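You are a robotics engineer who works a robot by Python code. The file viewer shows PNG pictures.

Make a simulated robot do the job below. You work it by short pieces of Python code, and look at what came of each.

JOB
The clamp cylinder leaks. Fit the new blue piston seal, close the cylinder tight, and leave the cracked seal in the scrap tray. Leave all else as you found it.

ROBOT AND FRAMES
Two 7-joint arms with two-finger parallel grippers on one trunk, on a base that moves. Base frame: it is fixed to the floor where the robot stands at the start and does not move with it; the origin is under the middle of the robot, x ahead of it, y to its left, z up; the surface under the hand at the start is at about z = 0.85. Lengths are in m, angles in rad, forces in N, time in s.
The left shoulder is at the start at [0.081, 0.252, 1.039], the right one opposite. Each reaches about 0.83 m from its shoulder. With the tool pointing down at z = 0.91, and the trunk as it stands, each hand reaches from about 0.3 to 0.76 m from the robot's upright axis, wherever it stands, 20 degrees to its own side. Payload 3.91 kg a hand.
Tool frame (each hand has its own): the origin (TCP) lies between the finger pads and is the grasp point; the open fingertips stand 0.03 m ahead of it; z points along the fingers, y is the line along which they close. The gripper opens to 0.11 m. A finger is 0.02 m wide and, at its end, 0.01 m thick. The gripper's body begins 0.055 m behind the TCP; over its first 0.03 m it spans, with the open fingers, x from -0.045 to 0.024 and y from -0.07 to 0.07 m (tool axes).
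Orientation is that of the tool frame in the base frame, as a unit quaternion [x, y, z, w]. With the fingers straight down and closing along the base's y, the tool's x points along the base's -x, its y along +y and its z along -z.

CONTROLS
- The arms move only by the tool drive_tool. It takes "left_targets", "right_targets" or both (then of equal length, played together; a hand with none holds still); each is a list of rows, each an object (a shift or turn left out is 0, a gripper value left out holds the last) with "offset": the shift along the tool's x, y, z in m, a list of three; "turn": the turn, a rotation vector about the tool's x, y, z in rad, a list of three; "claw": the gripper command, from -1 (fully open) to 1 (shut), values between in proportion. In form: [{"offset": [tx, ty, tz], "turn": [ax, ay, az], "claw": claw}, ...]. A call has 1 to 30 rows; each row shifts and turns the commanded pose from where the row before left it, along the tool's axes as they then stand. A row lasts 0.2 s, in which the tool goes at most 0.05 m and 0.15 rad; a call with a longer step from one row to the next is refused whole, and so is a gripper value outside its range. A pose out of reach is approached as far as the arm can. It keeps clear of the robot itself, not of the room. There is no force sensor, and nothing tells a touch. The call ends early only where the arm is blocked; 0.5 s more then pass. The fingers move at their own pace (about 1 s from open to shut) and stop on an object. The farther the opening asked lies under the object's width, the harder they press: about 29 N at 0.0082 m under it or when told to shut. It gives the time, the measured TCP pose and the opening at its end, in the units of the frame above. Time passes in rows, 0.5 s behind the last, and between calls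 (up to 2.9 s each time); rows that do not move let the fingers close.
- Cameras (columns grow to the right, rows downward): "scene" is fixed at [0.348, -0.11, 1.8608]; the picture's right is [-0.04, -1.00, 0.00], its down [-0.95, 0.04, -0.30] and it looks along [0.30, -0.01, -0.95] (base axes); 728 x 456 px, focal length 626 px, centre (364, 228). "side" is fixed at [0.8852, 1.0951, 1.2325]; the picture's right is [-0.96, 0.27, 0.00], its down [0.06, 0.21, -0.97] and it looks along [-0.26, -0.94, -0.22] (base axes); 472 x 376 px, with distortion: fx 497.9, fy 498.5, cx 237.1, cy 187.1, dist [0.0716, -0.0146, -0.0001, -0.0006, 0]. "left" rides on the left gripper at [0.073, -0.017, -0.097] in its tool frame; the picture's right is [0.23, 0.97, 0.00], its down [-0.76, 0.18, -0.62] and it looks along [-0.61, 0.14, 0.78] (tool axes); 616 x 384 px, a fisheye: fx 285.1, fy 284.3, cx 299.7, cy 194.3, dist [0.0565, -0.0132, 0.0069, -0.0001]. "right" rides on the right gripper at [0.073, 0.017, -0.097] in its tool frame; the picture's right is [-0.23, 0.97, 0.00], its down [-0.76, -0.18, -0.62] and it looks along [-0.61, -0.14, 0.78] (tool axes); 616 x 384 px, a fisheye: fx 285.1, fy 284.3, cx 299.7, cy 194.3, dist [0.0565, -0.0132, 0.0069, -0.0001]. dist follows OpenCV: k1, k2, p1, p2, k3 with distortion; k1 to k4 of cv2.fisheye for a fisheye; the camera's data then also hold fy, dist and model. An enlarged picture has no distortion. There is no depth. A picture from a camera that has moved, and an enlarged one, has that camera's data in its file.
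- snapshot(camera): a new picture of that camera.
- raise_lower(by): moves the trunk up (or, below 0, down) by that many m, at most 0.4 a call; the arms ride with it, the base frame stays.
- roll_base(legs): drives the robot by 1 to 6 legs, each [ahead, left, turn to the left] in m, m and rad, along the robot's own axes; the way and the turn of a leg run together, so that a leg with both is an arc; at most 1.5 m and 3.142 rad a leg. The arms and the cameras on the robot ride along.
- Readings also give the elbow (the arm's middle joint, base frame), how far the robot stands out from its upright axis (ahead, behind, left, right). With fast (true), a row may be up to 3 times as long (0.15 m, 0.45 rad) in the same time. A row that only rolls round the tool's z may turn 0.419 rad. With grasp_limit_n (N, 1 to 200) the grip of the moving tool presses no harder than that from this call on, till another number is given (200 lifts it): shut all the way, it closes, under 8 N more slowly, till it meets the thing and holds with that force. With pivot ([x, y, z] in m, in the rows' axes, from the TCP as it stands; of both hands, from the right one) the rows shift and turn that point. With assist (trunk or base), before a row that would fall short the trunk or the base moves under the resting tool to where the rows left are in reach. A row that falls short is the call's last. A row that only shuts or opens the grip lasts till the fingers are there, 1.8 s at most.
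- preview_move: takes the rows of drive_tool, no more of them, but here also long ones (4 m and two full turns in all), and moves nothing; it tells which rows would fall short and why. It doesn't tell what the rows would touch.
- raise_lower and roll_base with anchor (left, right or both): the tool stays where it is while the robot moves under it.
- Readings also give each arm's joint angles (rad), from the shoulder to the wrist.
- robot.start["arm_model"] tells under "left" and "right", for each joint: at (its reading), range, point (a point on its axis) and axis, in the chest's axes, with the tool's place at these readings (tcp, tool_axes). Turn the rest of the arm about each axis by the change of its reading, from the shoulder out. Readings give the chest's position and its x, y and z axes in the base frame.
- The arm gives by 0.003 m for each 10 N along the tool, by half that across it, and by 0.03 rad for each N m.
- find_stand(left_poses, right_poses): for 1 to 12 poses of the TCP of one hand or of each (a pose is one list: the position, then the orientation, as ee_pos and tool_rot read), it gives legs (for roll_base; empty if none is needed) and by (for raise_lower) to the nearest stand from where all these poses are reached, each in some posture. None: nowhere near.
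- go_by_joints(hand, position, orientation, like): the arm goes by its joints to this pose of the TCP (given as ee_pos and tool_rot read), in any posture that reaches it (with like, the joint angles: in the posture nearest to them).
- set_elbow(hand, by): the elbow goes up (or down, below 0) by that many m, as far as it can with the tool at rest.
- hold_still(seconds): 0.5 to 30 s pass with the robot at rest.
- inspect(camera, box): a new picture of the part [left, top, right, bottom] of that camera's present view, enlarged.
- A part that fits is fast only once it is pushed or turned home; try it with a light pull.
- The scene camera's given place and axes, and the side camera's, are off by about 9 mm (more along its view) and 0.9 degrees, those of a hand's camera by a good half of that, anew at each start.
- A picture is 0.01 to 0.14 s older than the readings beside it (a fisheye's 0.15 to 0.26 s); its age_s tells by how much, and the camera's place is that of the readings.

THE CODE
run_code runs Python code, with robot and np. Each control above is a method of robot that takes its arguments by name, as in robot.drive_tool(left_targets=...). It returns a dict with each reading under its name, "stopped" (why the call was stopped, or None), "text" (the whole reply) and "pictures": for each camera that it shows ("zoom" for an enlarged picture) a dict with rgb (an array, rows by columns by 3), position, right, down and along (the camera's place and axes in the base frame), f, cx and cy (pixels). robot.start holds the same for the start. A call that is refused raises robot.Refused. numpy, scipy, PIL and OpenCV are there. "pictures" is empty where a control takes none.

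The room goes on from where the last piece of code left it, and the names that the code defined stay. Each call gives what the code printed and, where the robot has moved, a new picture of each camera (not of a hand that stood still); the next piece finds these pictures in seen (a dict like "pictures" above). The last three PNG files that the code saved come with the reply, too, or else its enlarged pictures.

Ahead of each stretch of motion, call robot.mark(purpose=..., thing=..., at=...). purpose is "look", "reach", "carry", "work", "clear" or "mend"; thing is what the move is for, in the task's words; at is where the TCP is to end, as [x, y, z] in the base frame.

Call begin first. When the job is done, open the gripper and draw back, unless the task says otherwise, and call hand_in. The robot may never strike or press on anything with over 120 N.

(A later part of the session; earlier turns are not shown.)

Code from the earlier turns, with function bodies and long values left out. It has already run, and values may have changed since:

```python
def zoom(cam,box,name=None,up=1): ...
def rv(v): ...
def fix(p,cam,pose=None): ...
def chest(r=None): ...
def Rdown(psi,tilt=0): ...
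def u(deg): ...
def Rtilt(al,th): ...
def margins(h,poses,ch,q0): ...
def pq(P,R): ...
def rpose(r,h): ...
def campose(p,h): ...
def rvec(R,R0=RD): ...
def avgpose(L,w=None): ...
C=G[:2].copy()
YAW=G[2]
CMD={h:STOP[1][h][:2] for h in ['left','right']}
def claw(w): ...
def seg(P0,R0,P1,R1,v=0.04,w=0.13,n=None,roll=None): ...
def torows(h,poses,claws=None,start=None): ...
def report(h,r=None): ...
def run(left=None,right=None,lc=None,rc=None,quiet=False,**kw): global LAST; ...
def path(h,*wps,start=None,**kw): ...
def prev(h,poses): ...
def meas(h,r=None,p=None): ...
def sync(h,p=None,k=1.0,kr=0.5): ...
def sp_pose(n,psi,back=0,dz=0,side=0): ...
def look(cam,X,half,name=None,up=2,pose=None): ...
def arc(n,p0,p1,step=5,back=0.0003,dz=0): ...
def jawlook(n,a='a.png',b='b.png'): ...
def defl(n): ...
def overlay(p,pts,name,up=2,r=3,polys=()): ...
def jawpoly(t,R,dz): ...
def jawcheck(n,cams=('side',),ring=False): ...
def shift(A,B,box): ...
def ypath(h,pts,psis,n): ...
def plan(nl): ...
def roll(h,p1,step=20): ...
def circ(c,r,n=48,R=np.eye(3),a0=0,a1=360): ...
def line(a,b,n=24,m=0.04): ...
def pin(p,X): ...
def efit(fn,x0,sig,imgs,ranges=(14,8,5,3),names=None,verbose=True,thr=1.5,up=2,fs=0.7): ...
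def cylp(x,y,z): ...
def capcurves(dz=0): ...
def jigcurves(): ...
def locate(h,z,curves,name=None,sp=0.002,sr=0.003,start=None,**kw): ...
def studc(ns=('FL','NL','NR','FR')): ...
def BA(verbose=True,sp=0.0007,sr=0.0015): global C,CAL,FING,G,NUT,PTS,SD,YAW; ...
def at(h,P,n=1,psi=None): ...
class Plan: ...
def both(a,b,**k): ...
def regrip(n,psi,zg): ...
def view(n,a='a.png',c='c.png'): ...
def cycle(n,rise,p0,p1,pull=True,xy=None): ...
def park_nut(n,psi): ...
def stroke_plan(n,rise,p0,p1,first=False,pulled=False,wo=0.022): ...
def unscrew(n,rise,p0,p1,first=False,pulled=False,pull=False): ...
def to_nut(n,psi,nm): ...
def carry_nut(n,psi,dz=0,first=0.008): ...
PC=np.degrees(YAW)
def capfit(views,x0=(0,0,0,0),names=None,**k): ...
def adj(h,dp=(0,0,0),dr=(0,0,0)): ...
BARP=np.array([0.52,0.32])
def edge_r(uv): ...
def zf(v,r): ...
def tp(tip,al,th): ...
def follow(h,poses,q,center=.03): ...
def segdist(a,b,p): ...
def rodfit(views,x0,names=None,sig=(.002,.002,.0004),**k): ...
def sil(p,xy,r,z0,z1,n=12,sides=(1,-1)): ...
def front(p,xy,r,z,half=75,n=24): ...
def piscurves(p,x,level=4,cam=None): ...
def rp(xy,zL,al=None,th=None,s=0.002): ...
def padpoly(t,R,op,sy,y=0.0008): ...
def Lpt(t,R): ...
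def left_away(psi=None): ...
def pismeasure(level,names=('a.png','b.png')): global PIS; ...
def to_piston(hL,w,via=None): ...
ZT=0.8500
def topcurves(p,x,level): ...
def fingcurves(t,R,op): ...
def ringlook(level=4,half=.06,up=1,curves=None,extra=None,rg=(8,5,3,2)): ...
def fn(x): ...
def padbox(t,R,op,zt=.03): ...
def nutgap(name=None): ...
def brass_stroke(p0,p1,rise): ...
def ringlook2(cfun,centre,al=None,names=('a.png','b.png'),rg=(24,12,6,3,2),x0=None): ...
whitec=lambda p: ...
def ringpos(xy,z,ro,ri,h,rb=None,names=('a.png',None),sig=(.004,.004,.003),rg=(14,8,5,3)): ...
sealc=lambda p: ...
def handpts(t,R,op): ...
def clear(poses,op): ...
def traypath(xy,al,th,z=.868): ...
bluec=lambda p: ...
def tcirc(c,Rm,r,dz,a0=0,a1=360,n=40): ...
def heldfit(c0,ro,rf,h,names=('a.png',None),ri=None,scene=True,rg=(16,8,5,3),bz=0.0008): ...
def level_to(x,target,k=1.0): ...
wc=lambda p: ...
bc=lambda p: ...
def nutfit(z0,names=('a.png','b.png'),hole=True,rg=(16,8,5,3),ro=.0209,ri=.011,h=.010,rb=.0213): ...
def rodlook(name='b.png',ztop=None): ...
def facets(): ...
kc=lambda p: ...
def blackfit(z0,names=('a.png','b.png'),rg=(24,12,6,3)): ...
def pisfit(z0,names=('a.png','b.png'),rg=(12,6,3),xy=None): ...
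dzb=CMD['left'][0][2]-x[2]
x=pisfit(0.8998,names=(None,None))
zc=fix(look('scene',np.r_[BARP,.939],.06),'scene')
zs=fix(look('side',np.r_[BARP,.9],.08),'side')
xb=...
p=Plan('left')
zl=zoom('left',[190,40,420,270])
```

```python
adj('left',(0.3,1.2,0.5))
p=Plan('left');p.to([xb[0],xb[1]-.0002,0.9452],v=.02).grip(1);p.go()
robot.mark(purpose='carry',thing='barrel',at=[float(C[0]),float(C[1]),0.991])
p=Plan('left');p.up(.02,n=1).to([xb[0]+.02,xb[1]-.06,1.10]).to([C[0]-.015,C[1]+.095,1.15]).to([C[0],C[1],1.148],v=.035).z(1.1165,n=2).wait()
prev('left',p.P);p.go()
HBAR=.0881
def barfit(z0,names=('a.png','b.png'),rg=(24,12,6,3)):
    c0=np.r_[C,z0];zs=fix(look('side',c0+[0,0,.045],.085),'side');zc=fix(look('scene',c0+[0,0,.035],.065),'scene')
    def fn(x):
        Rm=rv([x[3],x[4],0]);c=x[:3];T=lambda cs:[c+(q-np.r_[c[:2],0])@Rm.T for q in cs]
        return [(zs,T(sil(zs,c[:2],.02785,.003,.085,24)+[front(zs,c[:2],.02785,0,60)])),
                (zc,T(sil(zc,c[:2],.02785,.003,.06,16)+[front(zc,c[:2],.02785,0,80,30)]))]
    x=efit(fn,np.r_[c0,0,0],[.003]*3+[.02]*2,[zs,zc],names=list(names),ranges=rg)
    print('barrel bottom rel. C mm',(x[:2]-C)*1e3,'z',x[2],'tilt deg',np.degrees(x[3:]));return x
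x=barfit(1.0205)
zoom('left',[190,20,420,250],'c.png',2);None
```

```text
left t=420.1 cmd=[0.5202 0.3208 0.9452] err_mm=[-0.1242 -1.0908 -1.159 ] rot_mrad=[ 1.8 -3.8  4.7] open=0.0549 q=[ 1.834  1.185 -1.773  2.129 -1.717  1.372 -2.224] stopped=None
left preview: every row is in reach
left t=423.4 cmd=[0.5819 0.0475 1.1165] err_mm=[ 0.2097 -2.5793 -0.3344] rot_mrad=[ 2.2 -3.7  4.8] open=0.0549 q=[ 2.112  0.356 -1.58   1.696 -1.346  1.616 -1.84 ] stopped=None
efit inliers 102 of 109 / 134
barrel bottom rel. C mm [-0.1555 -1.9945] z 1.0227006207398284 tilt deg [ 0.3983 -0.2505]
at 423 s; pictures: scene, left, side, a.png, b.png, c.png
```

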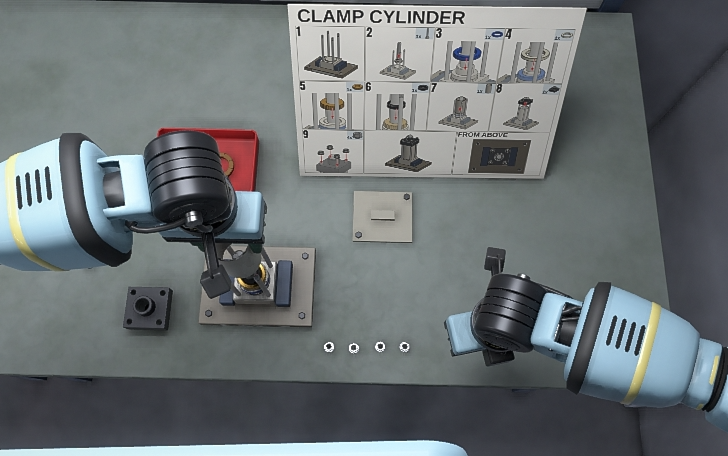

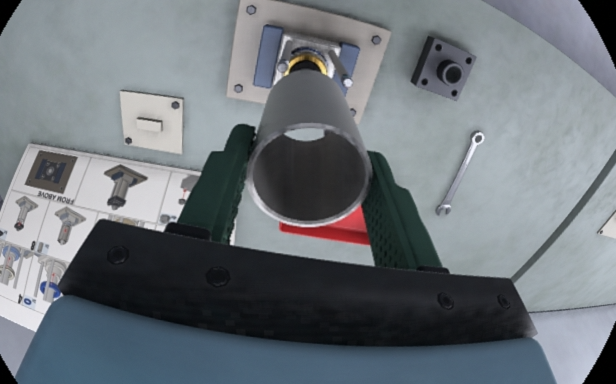

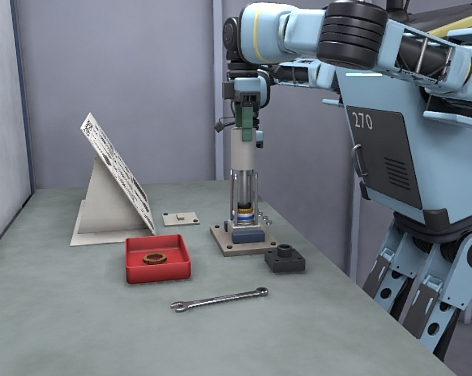

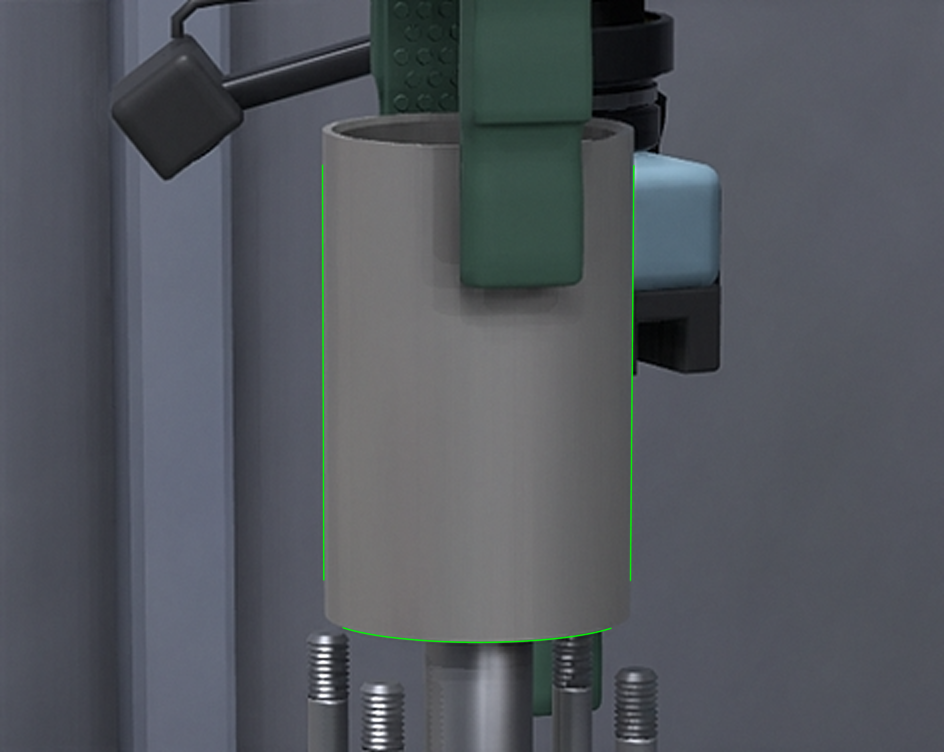

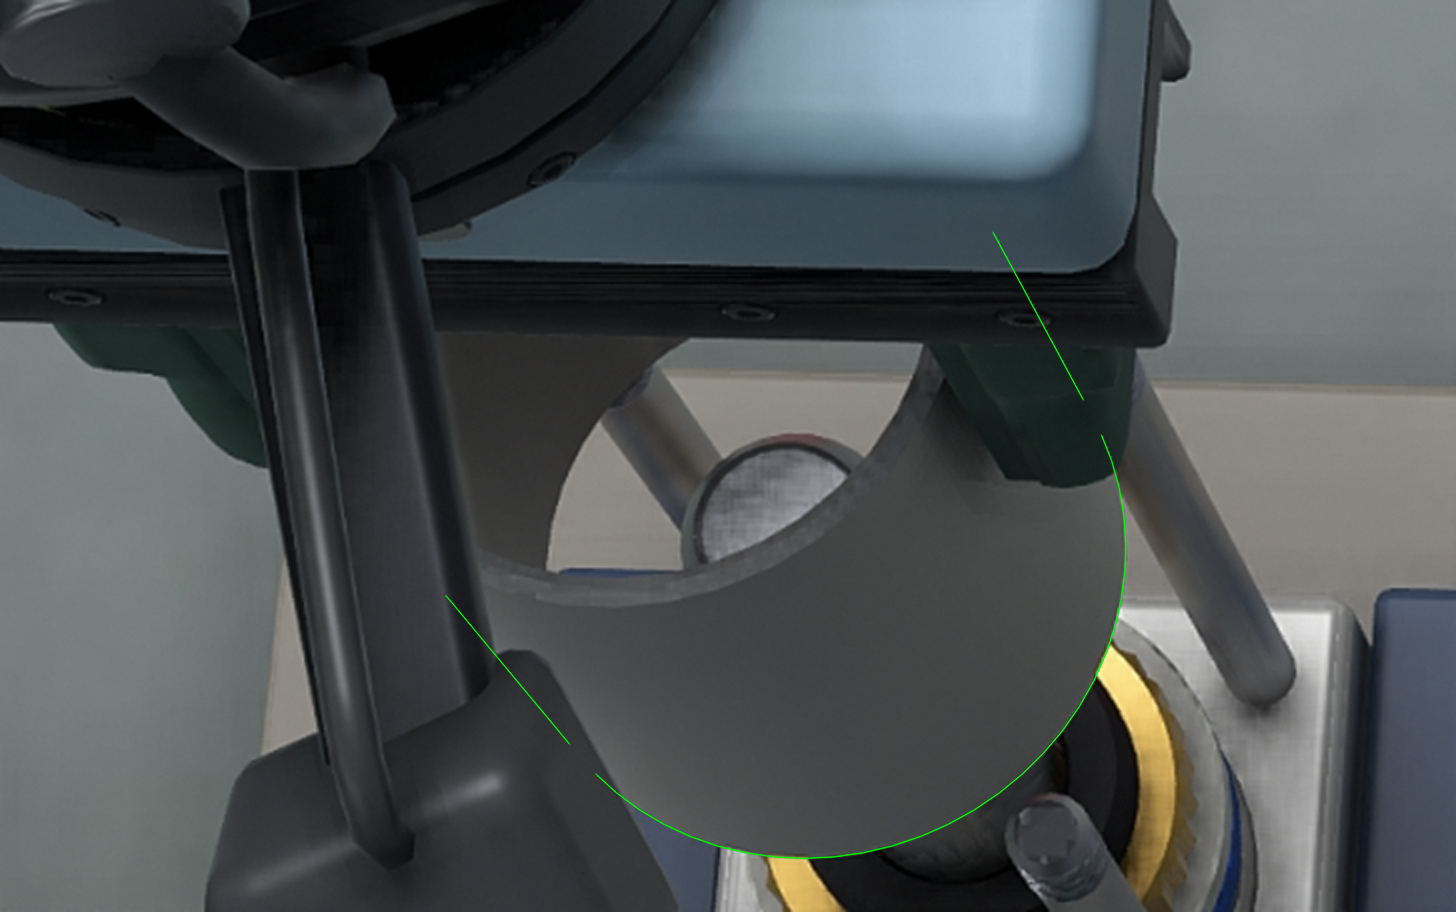

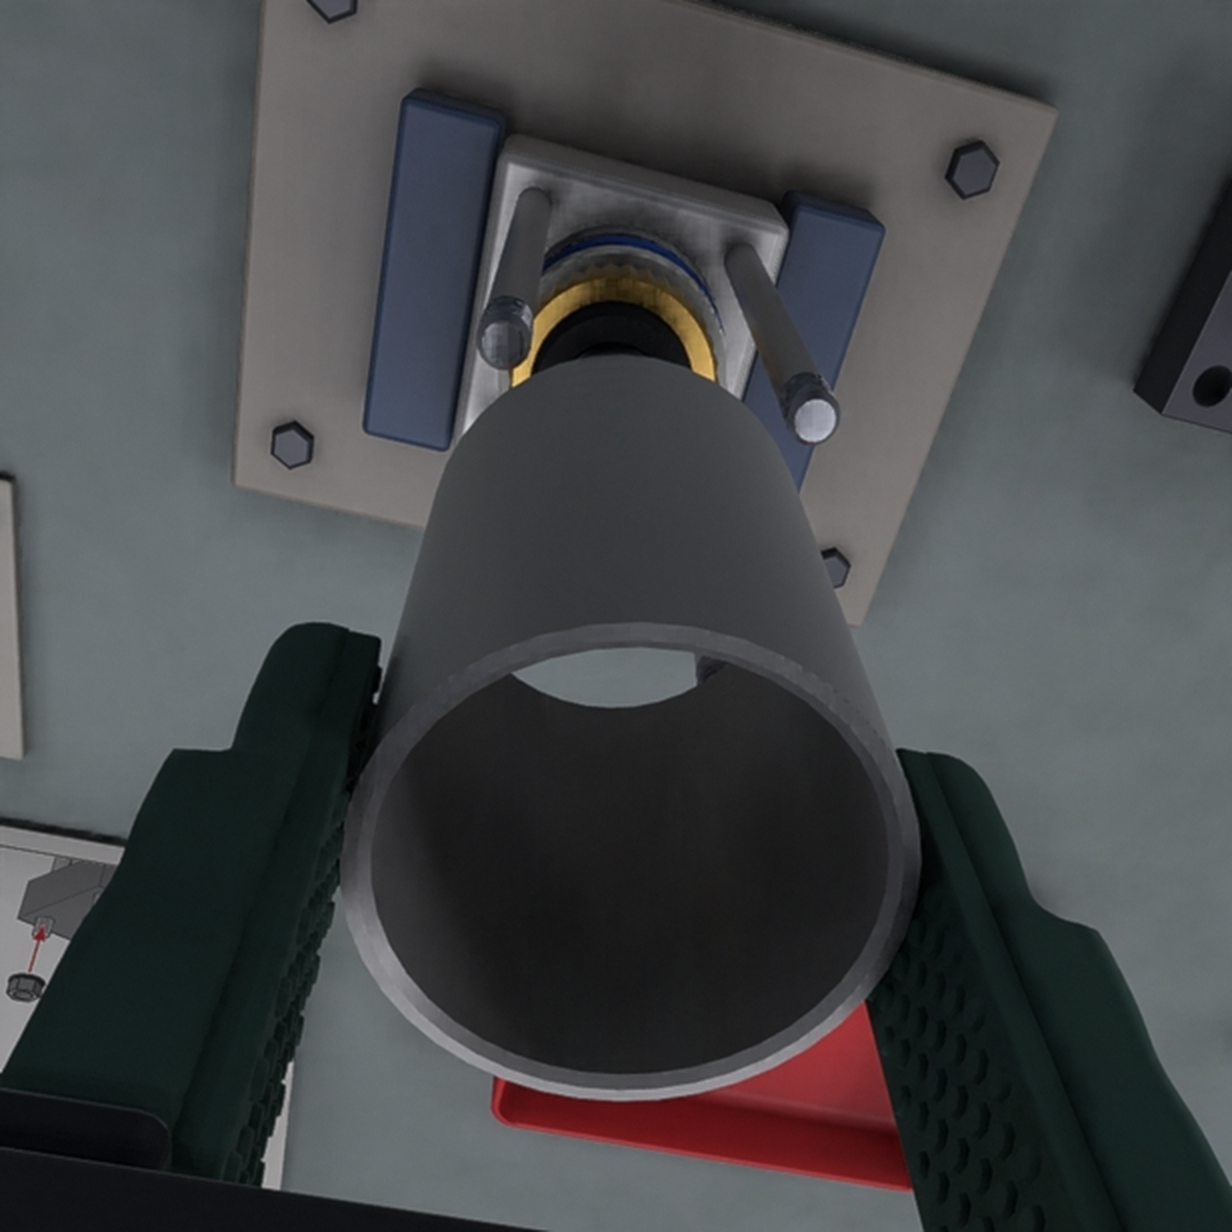

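```python
def level_left(x,target,k=1.0):
    P,R=CMD['left'];Rc_=rv([-k*x[3],-k*x[4],0]);return np.array(target)+Rc_@(P-x[:3]),Rc_@R
p=Plan('left');p.to(*level_left(x,np.r_[C,1.0185],0.6),n=1).wait();p.go()
x=barfit(1.0185,names=(None,None),rg=(12,6,3))
assert np.linalg.norm(x[:2]-C)<.0014
P,R=level_left(x,np.r_[C,1.016],0)
p=Plan('left');p.to(P,R,n=1).up(-.01,n=2).up(-.07,v=.018).up(-.010,n=1).wait();p.go()
x=barfit(0.926,rg=(12,6,3))
zoom('left',[190,20,420,250],'c.png',2);None
```

```text
left t=423.8 cmd=[0.5823 0.0499 1.1123] err_mm=[-0.234  -0.5835 -0.0587] rot_mrad=[ 5.9 -6.4  4.7] open=0.0549 q=[ 2.105  0.365 -1.583  1.705 -1.353  1.609 -1.841] stopped=None
efit inliers 99 of 111 / 134
barrel bottom rel. C mm [-0.1917  0.9444] z 1.0185136365704974 tilt deg [ 0.8545 -0.2812]
left t=425.8 cmd=[0.5825 0.049  1.0198] err_mm=[ 1.4611 -2.5578 -1.1401] rot_mrad=[ 6.2 -4.8  4.9] open=0.0549 q=[ 1.957  0.36  -1.689  1.731 -1.508  1.471 -1.82 ] stopped=None
efit inliers 70 of 91 / 134
barrel bottom rel. C mm [ 0.8671 -0.7993] z 0.9244937224538691 tilt deg [ 0.5498 -0.1116]
at 426 s; pictures: scene, left, side, a.png, b.png, c.png
```

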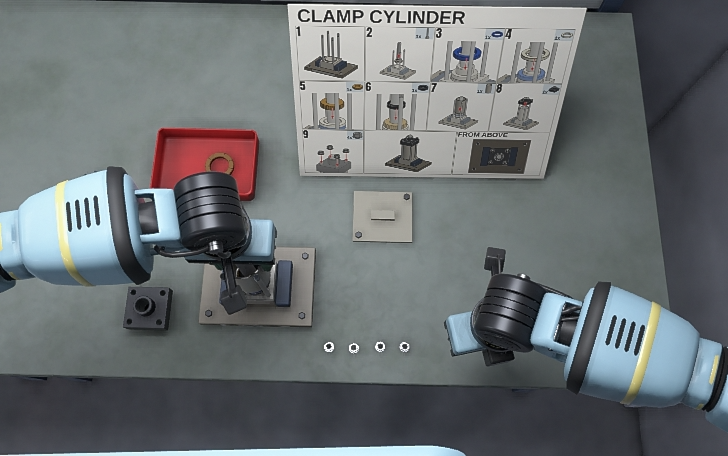

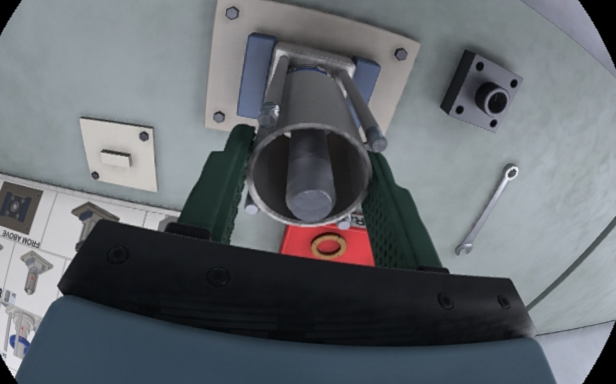

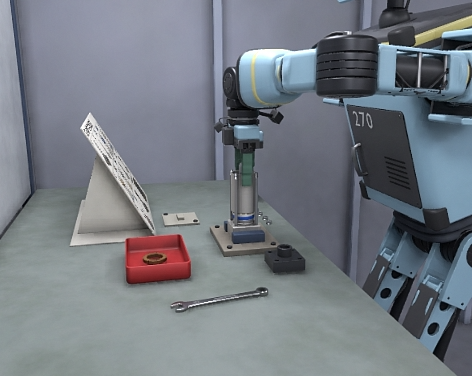

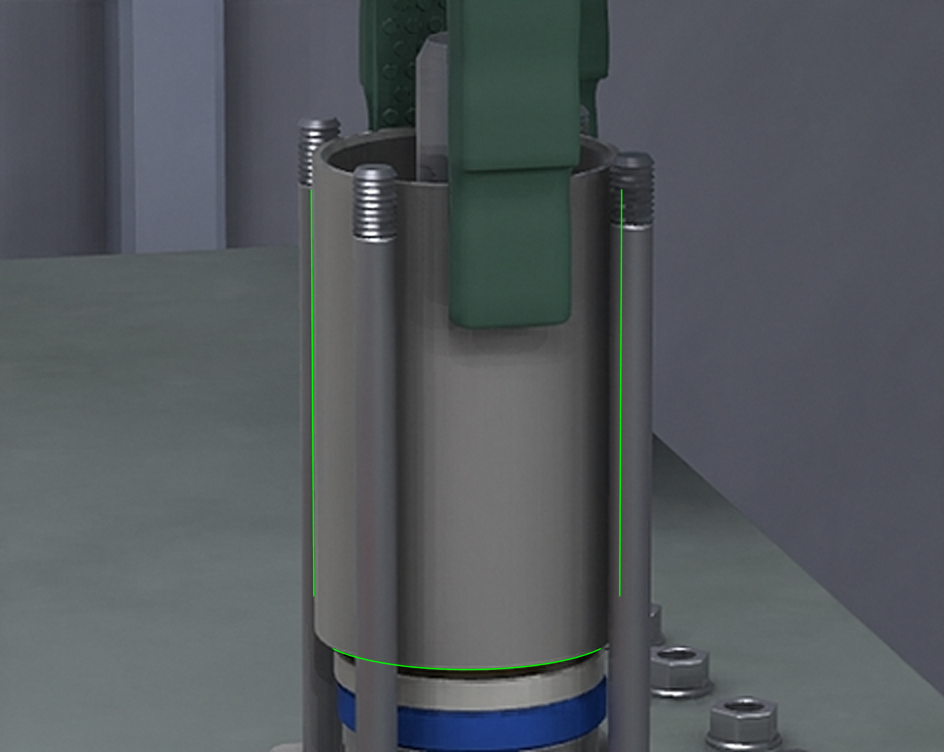

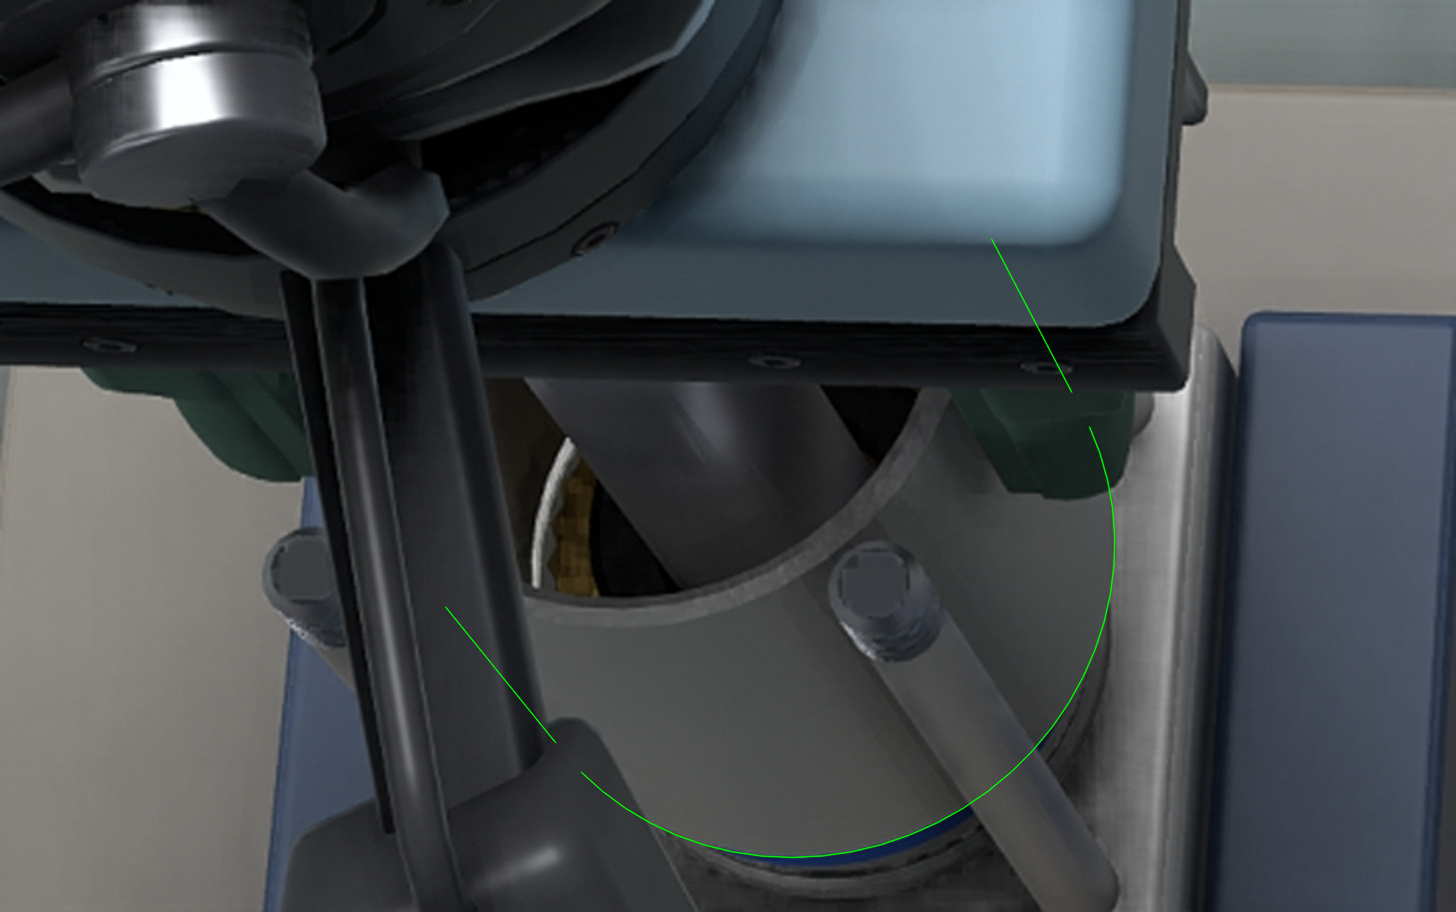

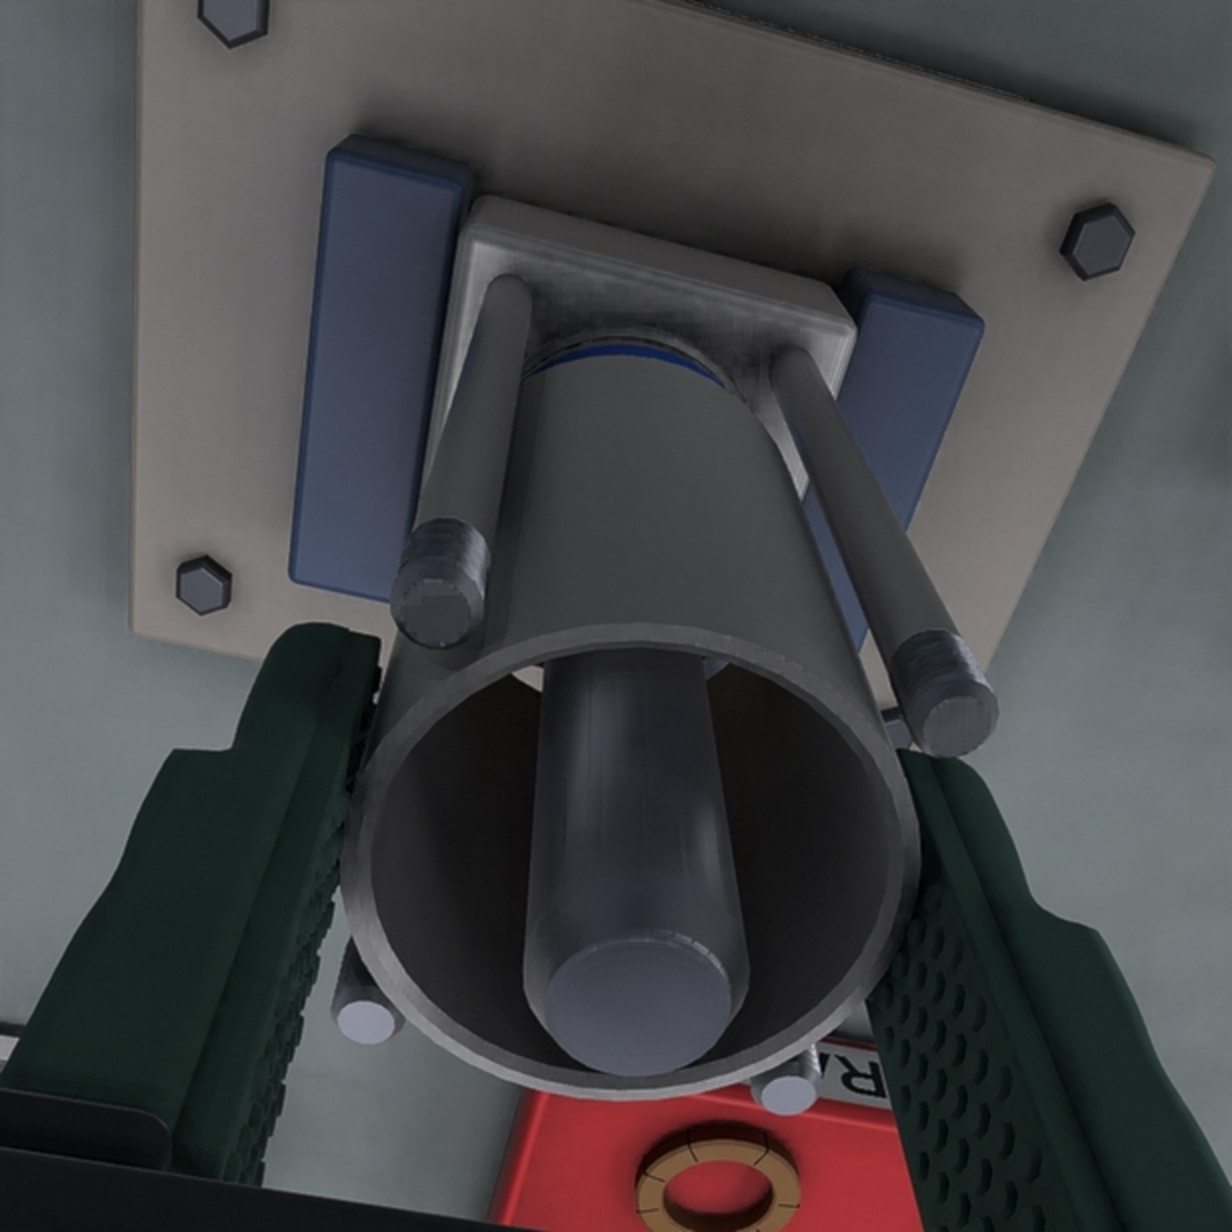

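```python
P,R=level_left(x,np.r_[C+[.0002,0],0.9232],0.7)
robot.mark(purpose='work',thing='barrel',at=[float(C[0]),float(C[1]),0.990])
p=Plan('left');p.to(P,R,n=1).wait().up(-.008,n=3).wait();p.go()
x=barfit(0.9152,names=(None,None),rg=(12,6,3))
assert x[2]<0.9175
p=Plan('left');p.up(0.8945-x[2],n=5).wait();p.go()
x=barfit(0.896,rg=(12,6,3),names=('a.png',None))
look('side',np.r_[C,.905],.045,'b.png');zoom('left',[190,20,420,250],'c.png',2);None
```

```text
left t=427.2 cmd=[0.582  0.0504 1.0105] err_mm=[-0.0834 -1.6202 -0.5845] rot_mrad=[ 0.8 -3.   2.4] open=0.0549 q=[ 1.937  0.372 -1.693  1.74  -1.52   1.452 -1.827] stopped=None
efit inliers 76 of 115 / 134
barrel bottom rel. C mm [-0.2275  0.1315] z 0.9154614473908749 tilt deg [-0.23    0.0661]
left t=428.5 cmd=[0.582  0.0504 0.9895] err_mm=[ 0.7751 -1.154   0.8912] rot_mrad=[ 3.  -3.4 -1.3] open=0.0549 q=[ 1.906  0.368 -1.714  1.735 -1.555  1.428 -1.827] stopped=None
efit inliers 58 of 113 / 134
barrel bottom rel. C mm [-0.033   0.7228] z 0.8940068788402273 tilt deg [ 0.7022 -0.3437]
at 429 s; pictures: scene, left, side, a.png, b.png, c.png
```

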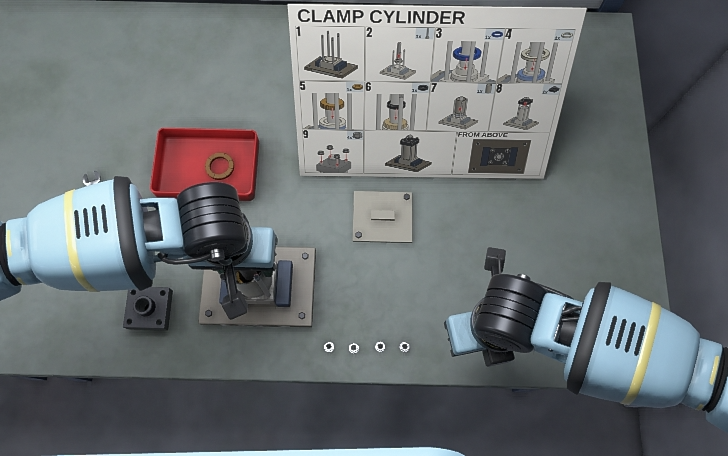

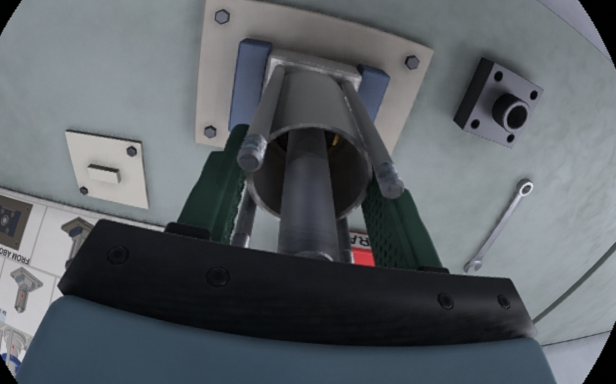

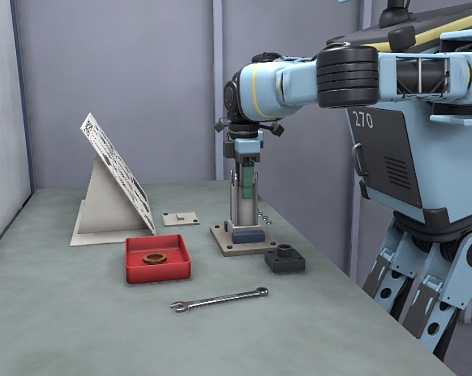

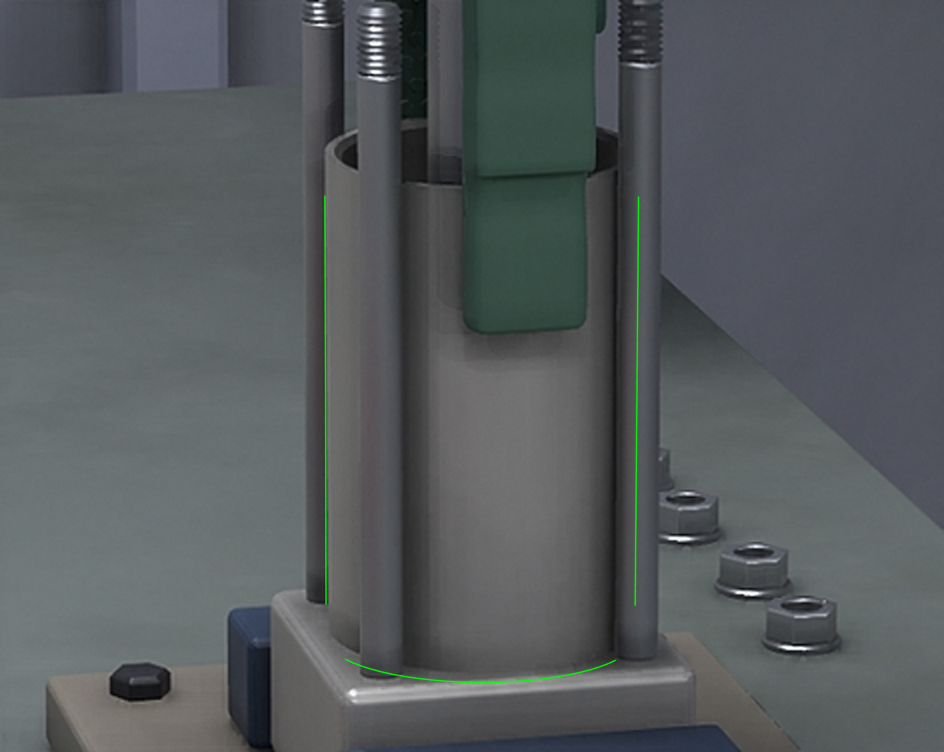

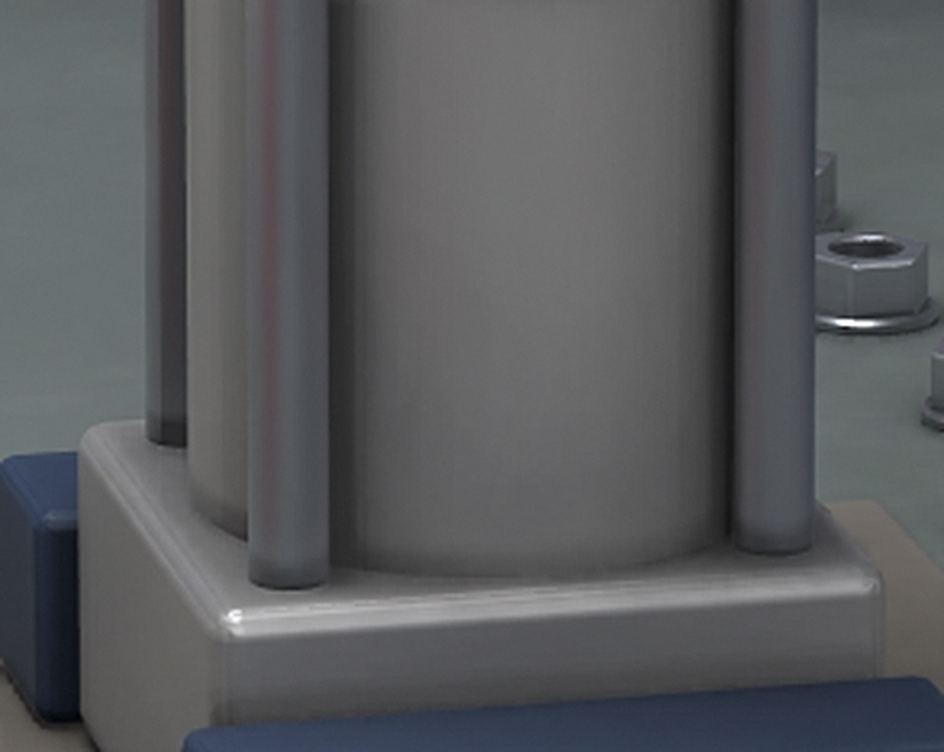

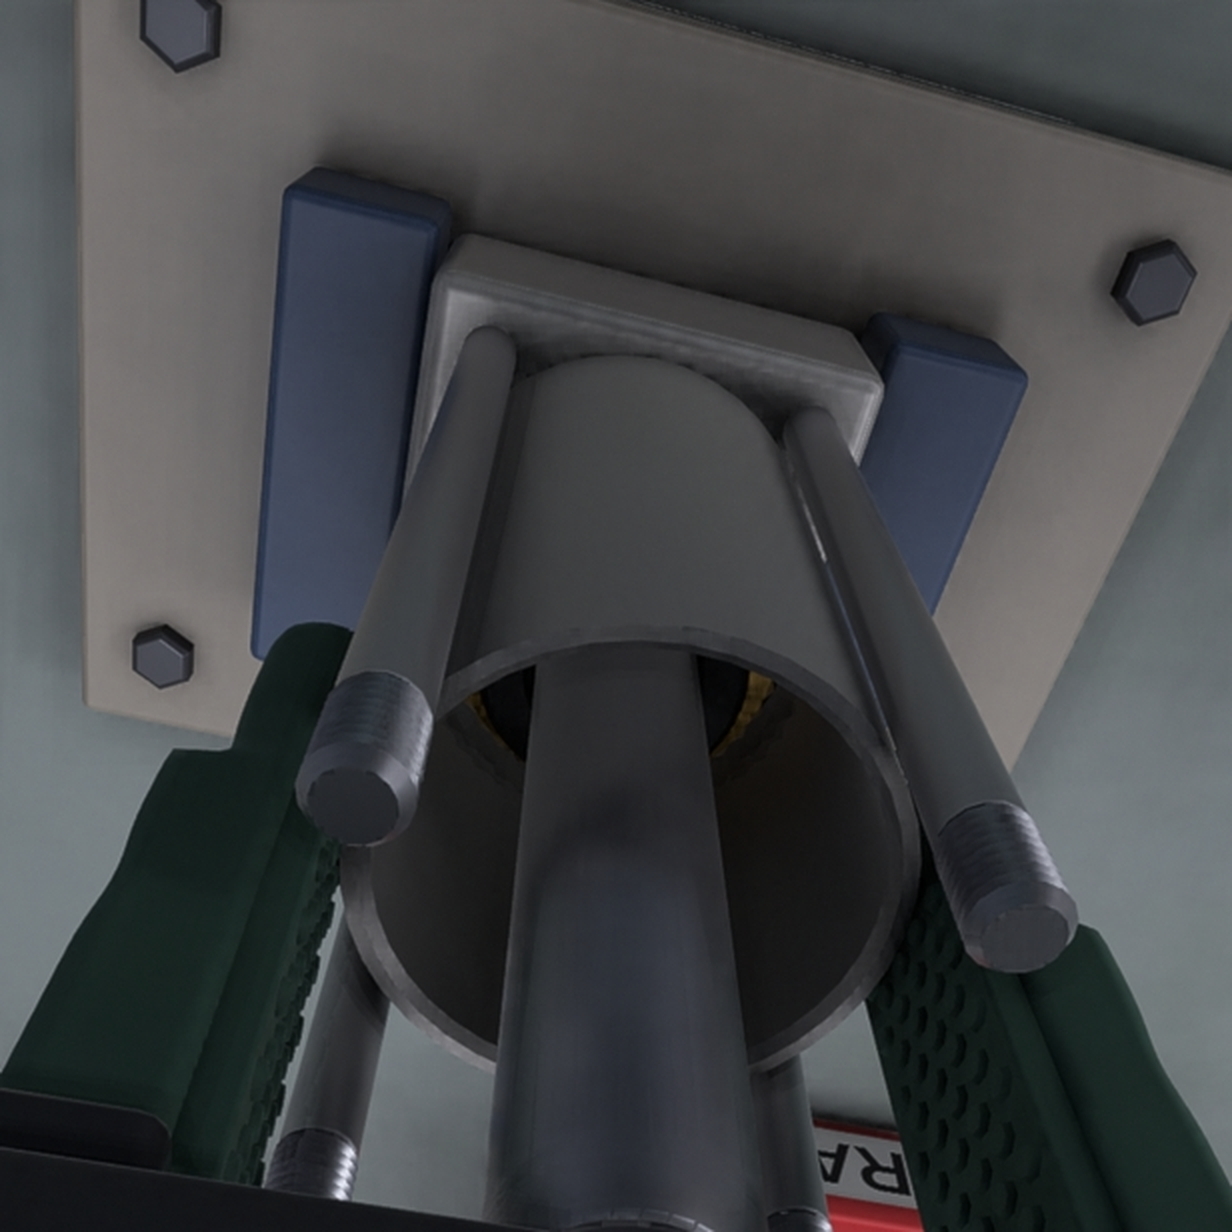

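```python
print(G)
p=Plan('left');p.up(-.002,n=1).wait().up(.002,n=1,c=claw(.074)).grip(claw(.074));p.go()
adj('left',(0,-1.5,0))
robot.mark(purpose='reach',thing='cap',at=[.547,.22,.8875])
p=Plan('left');p.z(1.075,v=.045).to([C[0]-.012,C[1]+.075,1.07],c=claw(.084)).to([.547,.215,0.975]).to([.547,.22,0.925],v=.03).wait()
prev('left',p.P);p.go()
def capcurves(c,yaw,holes=True,tilt=(0,0)):
    Rm=rv([tilt[0],tilt[1],0])@rv([0,0,yaw]);hw=G[5];P=[c+Rm@[sx*hw,sy*hw,0] for sx,sy in [(1,1),(-1,1),(-1,-1),(1,-1)]]
    cs=[line(P[i],P[(i+1)%4]) for i in range(4)]
    if holes: cs+=[circ(c+Rm@[sx*.02325,sy*.02325,0],.0047,16,R=Rm) for sx,sy in [(1,1),(-1,1),(-1,-1),(1,-1)]]
    return cs
zl=zoom('left',[180,20,430,270]);pl=fix(zl,'left')
xc=efit(lambda x:[(pl,capcurves(x[:3],YAW+x[3]))],[.547,.22,ZT+.0249,0],[.003,.003,.0005,.03],[zl],names=['a.png'],ranges=(24,12,6,3))
tl,Rl=campose(zl,'left');print('cap',xc,'in tool mm',Rl.T@(xc[:3]-tl)*1e3,'yaw rel hand deg',np.degrees(YAW+xc[3]-rvec(Rl,Rdown(0))[2]))
look('side',np.r_[C,.96],.09,'b.png');look('side',[.547,.22,.88],.07,'c.png');None
```

```text
[ 0.5819  0.0475 -0.0477  1.0057  0.0214  0.0322  0.0233  1.0159  1.0338  0.8681  0.049   0.074   0.6641 -0.1165  0.7303 -0.1998  0.86  ]
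left t=429.5 cmd=[0.582  0.0504 0.9895] err_mm=[-0.4104 -0.2338 -1.6763] rot_mrad=[5.2 2.4 0.4] open=0.0738 q=[ 1.904  0.368 -1.716  1.731 -1.553  1.429 -1.831] stopped=None
left preview: every row is in reach
left t=432.0 cmd=[0.547 0.22  0.925] err_mm=[-1.6376  1.7461 -0.938 ] rot_mrad=[1.7 0.5 0.5] open=0.0839 q=[ 1.806  0.876 -1.794  2.032 -1.73   1.339 -2.011] stopped=None
efit inliers 132 of 160 / 160
cap [0.5467 0.2204 0.8759 0.0037] in tool mm [-2.2345  0.5611 49.4961] yaw rel hand deg 0.4008965964587136
at 432 s; pictures: scene, left, side, a.png, b.png, c.png
```

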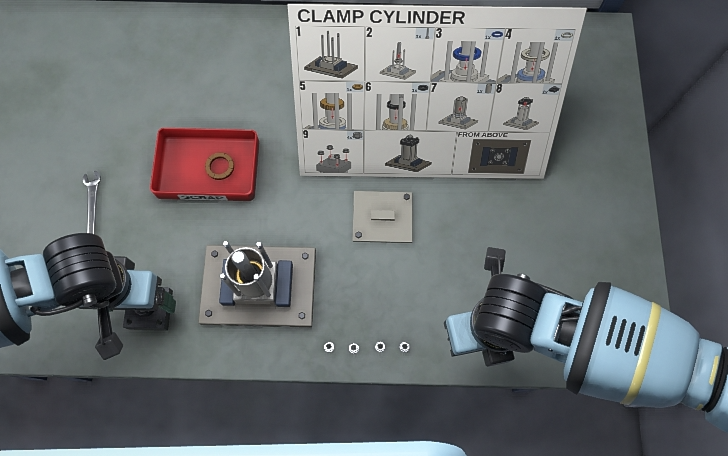

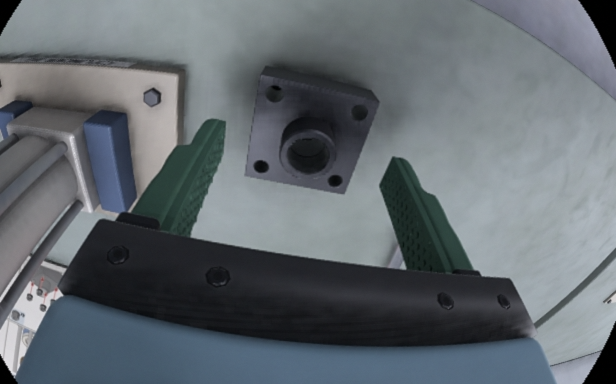

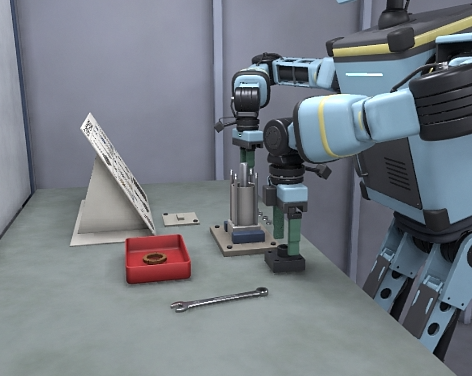

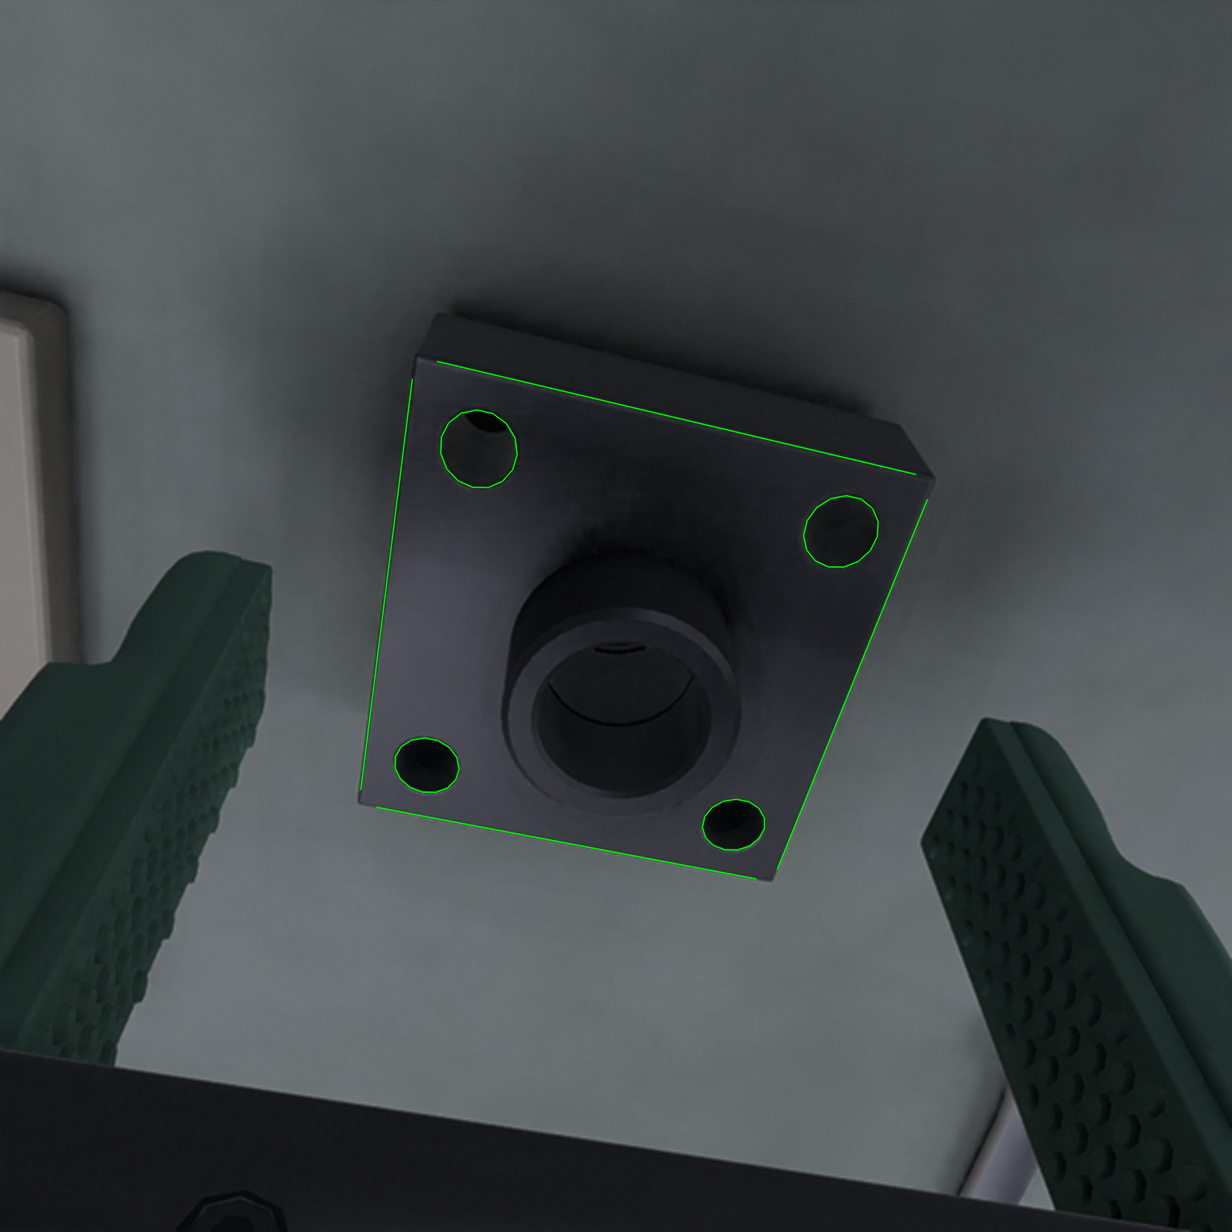

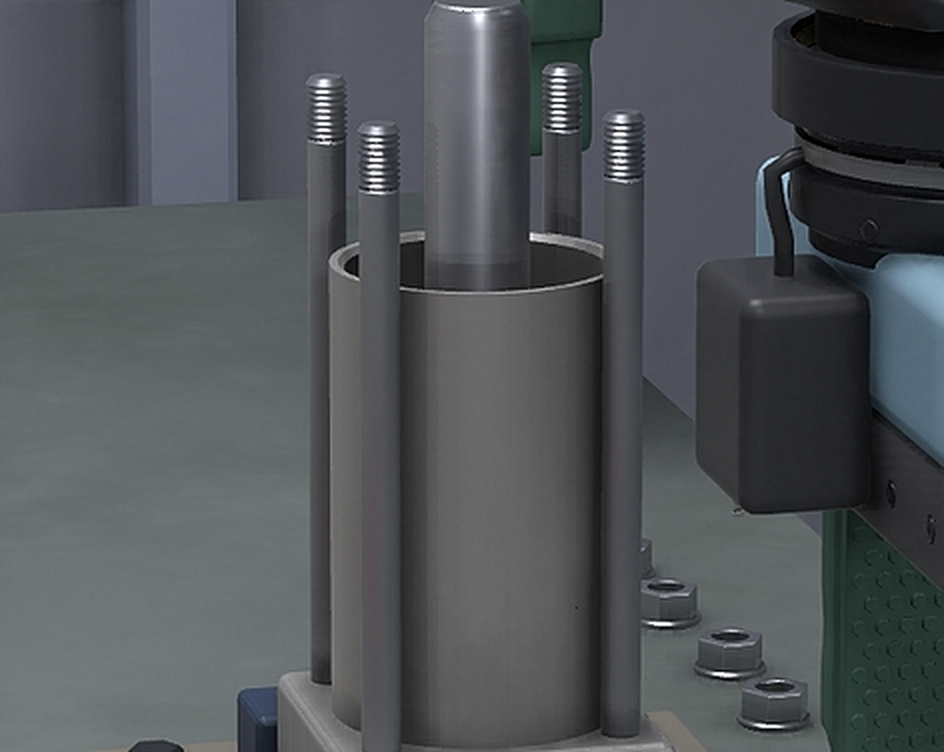

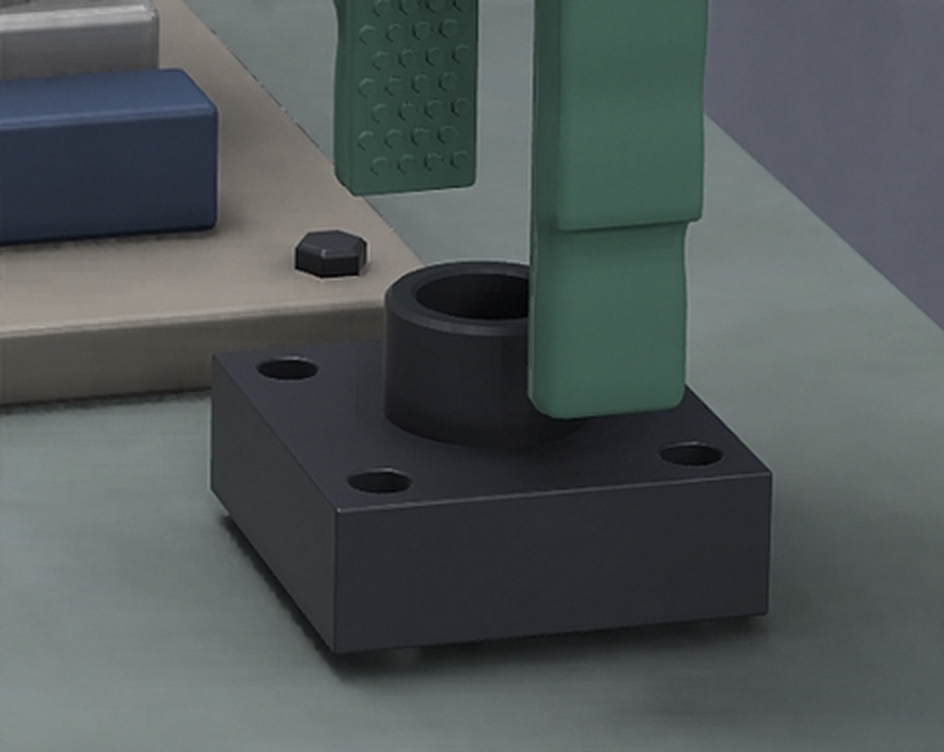

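```python
adj('left',(-2.2,-.4,0))
p=Plan('left');p.to([.547,.22,0.8878],v=.02).grip(1);p.go()
robot.mark(purpose='carry',thing='cap',at=[float(C[0]),float(C[1]),1.018])
p=Plan('left');p.up(.025,n=1).to([.555,.19,1.04]).to([C[0]-.01,C[1]+.07,1.09]).to([C[0],C[1],1.088],v=.03).z(1.076,n=1).wait()
prev('left',p.P);p.go()
def capheld(ztop,names=('a.png','b.png','c.png'),rg=(20,10,5,3),x0=None):
    c0=np.r_[C,ztop];zs=fix(look('side',c0-[0,0,.012],.06),'side');zc=fix(look('scene',c0,.06),'scene')
    zl=zoom('left',[180,20,430,270]);t,R=meas('left',p=zl);hw=G[5];h=G[4]
    def fn(x):
        Rm=rv([x[4],x[5],0])@rv([0,0,YAW+x[3]]);c=x[:3];Q=lambda a,b,z=0:c+Rm@[a*hw,b*hw,z]
        side=[line(Q(1,1,-h),Q(.45,1,-h),10),line(Q(-.45,1,-h),Q(-1,1,-h),10),line(Q(1,1,-h),Q(1,-1,-h),14),line(Q(1,-1,-h),Q(1,-1),10,.1),line(Q(-1,1,-h),Q(-1,1),10,.1),line(Q(1,-1),Q(1,1),14)]
        sc=[line(Q(-1,-1,-h),Q(-1,.3,-h),16),line(Q(-1,-1,-h),Q(-.4,-1,-h),8),line(Q(-1,-1),Q(-1,.3),16),circ(Q(-.722,-.722),.0047,16,R=Rm)]
        T=(t+x[6:9],rv(x[9:12])@R);pl=fix(zl,'left',T)
        lf=capcurves(c,YAW+x[3],True,x[4:6]);lf=[lf[1],lf[3]]+lf[4:]+[q for q in jigcurves()[1:2]]
        return [(zs,side),(zc,sc),(pl,lf)]
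    x=efit(fn,np.r_[c0 if x0 is None else x0,np.zeros(9)],[.003]*3+[.02]*3+[.002]*3+[.003]*3,[zs,zc,zl],names=list(names),ranges=rg)
    print('cap top centre rel. C mm',(x[:2]-C)*1e3,'z',x[2],'yaw/tilt deg',np.degrees(x[3:6]),'hand corr',x[6:9]*1e3);return x
x=capheld(1.0635)
```

```text
left t=433.9 cmd=[0.547  0.22   0.8878] err_mm=[ 1.5075  0.917  -0.3009] rot_mrad=[3.2 0.5 0.6] open=0.0647 q=[ 1.738  0.846 -1.834  1.972 -1.794  1.269 -2.019] stopped=None
left preview: every row is in reach
left t=436.8 cmd=[0.5819 0.0475 1.076 ] err_mm=[ 1.7513  1.1882 -1.2805] rot_mrad=[3.6 0.4 0.6] open=0.0647 q=[ 2.035  0.37  -1.623  1.723 -1.412  1.55  -1.841] stopped=None
efit inliers 196 of 225 / 260
cap top centre rel. C mm [-0.5379  0.4024] z 1.0626985956824884 yaw/tilt deg [ 0.1542 -0.098  -0.1754] hand corr [-1.1058 -0.9425 -0.5842]
at 437 s; pictures: scene, left, side, a.png, b.png, c.png
```

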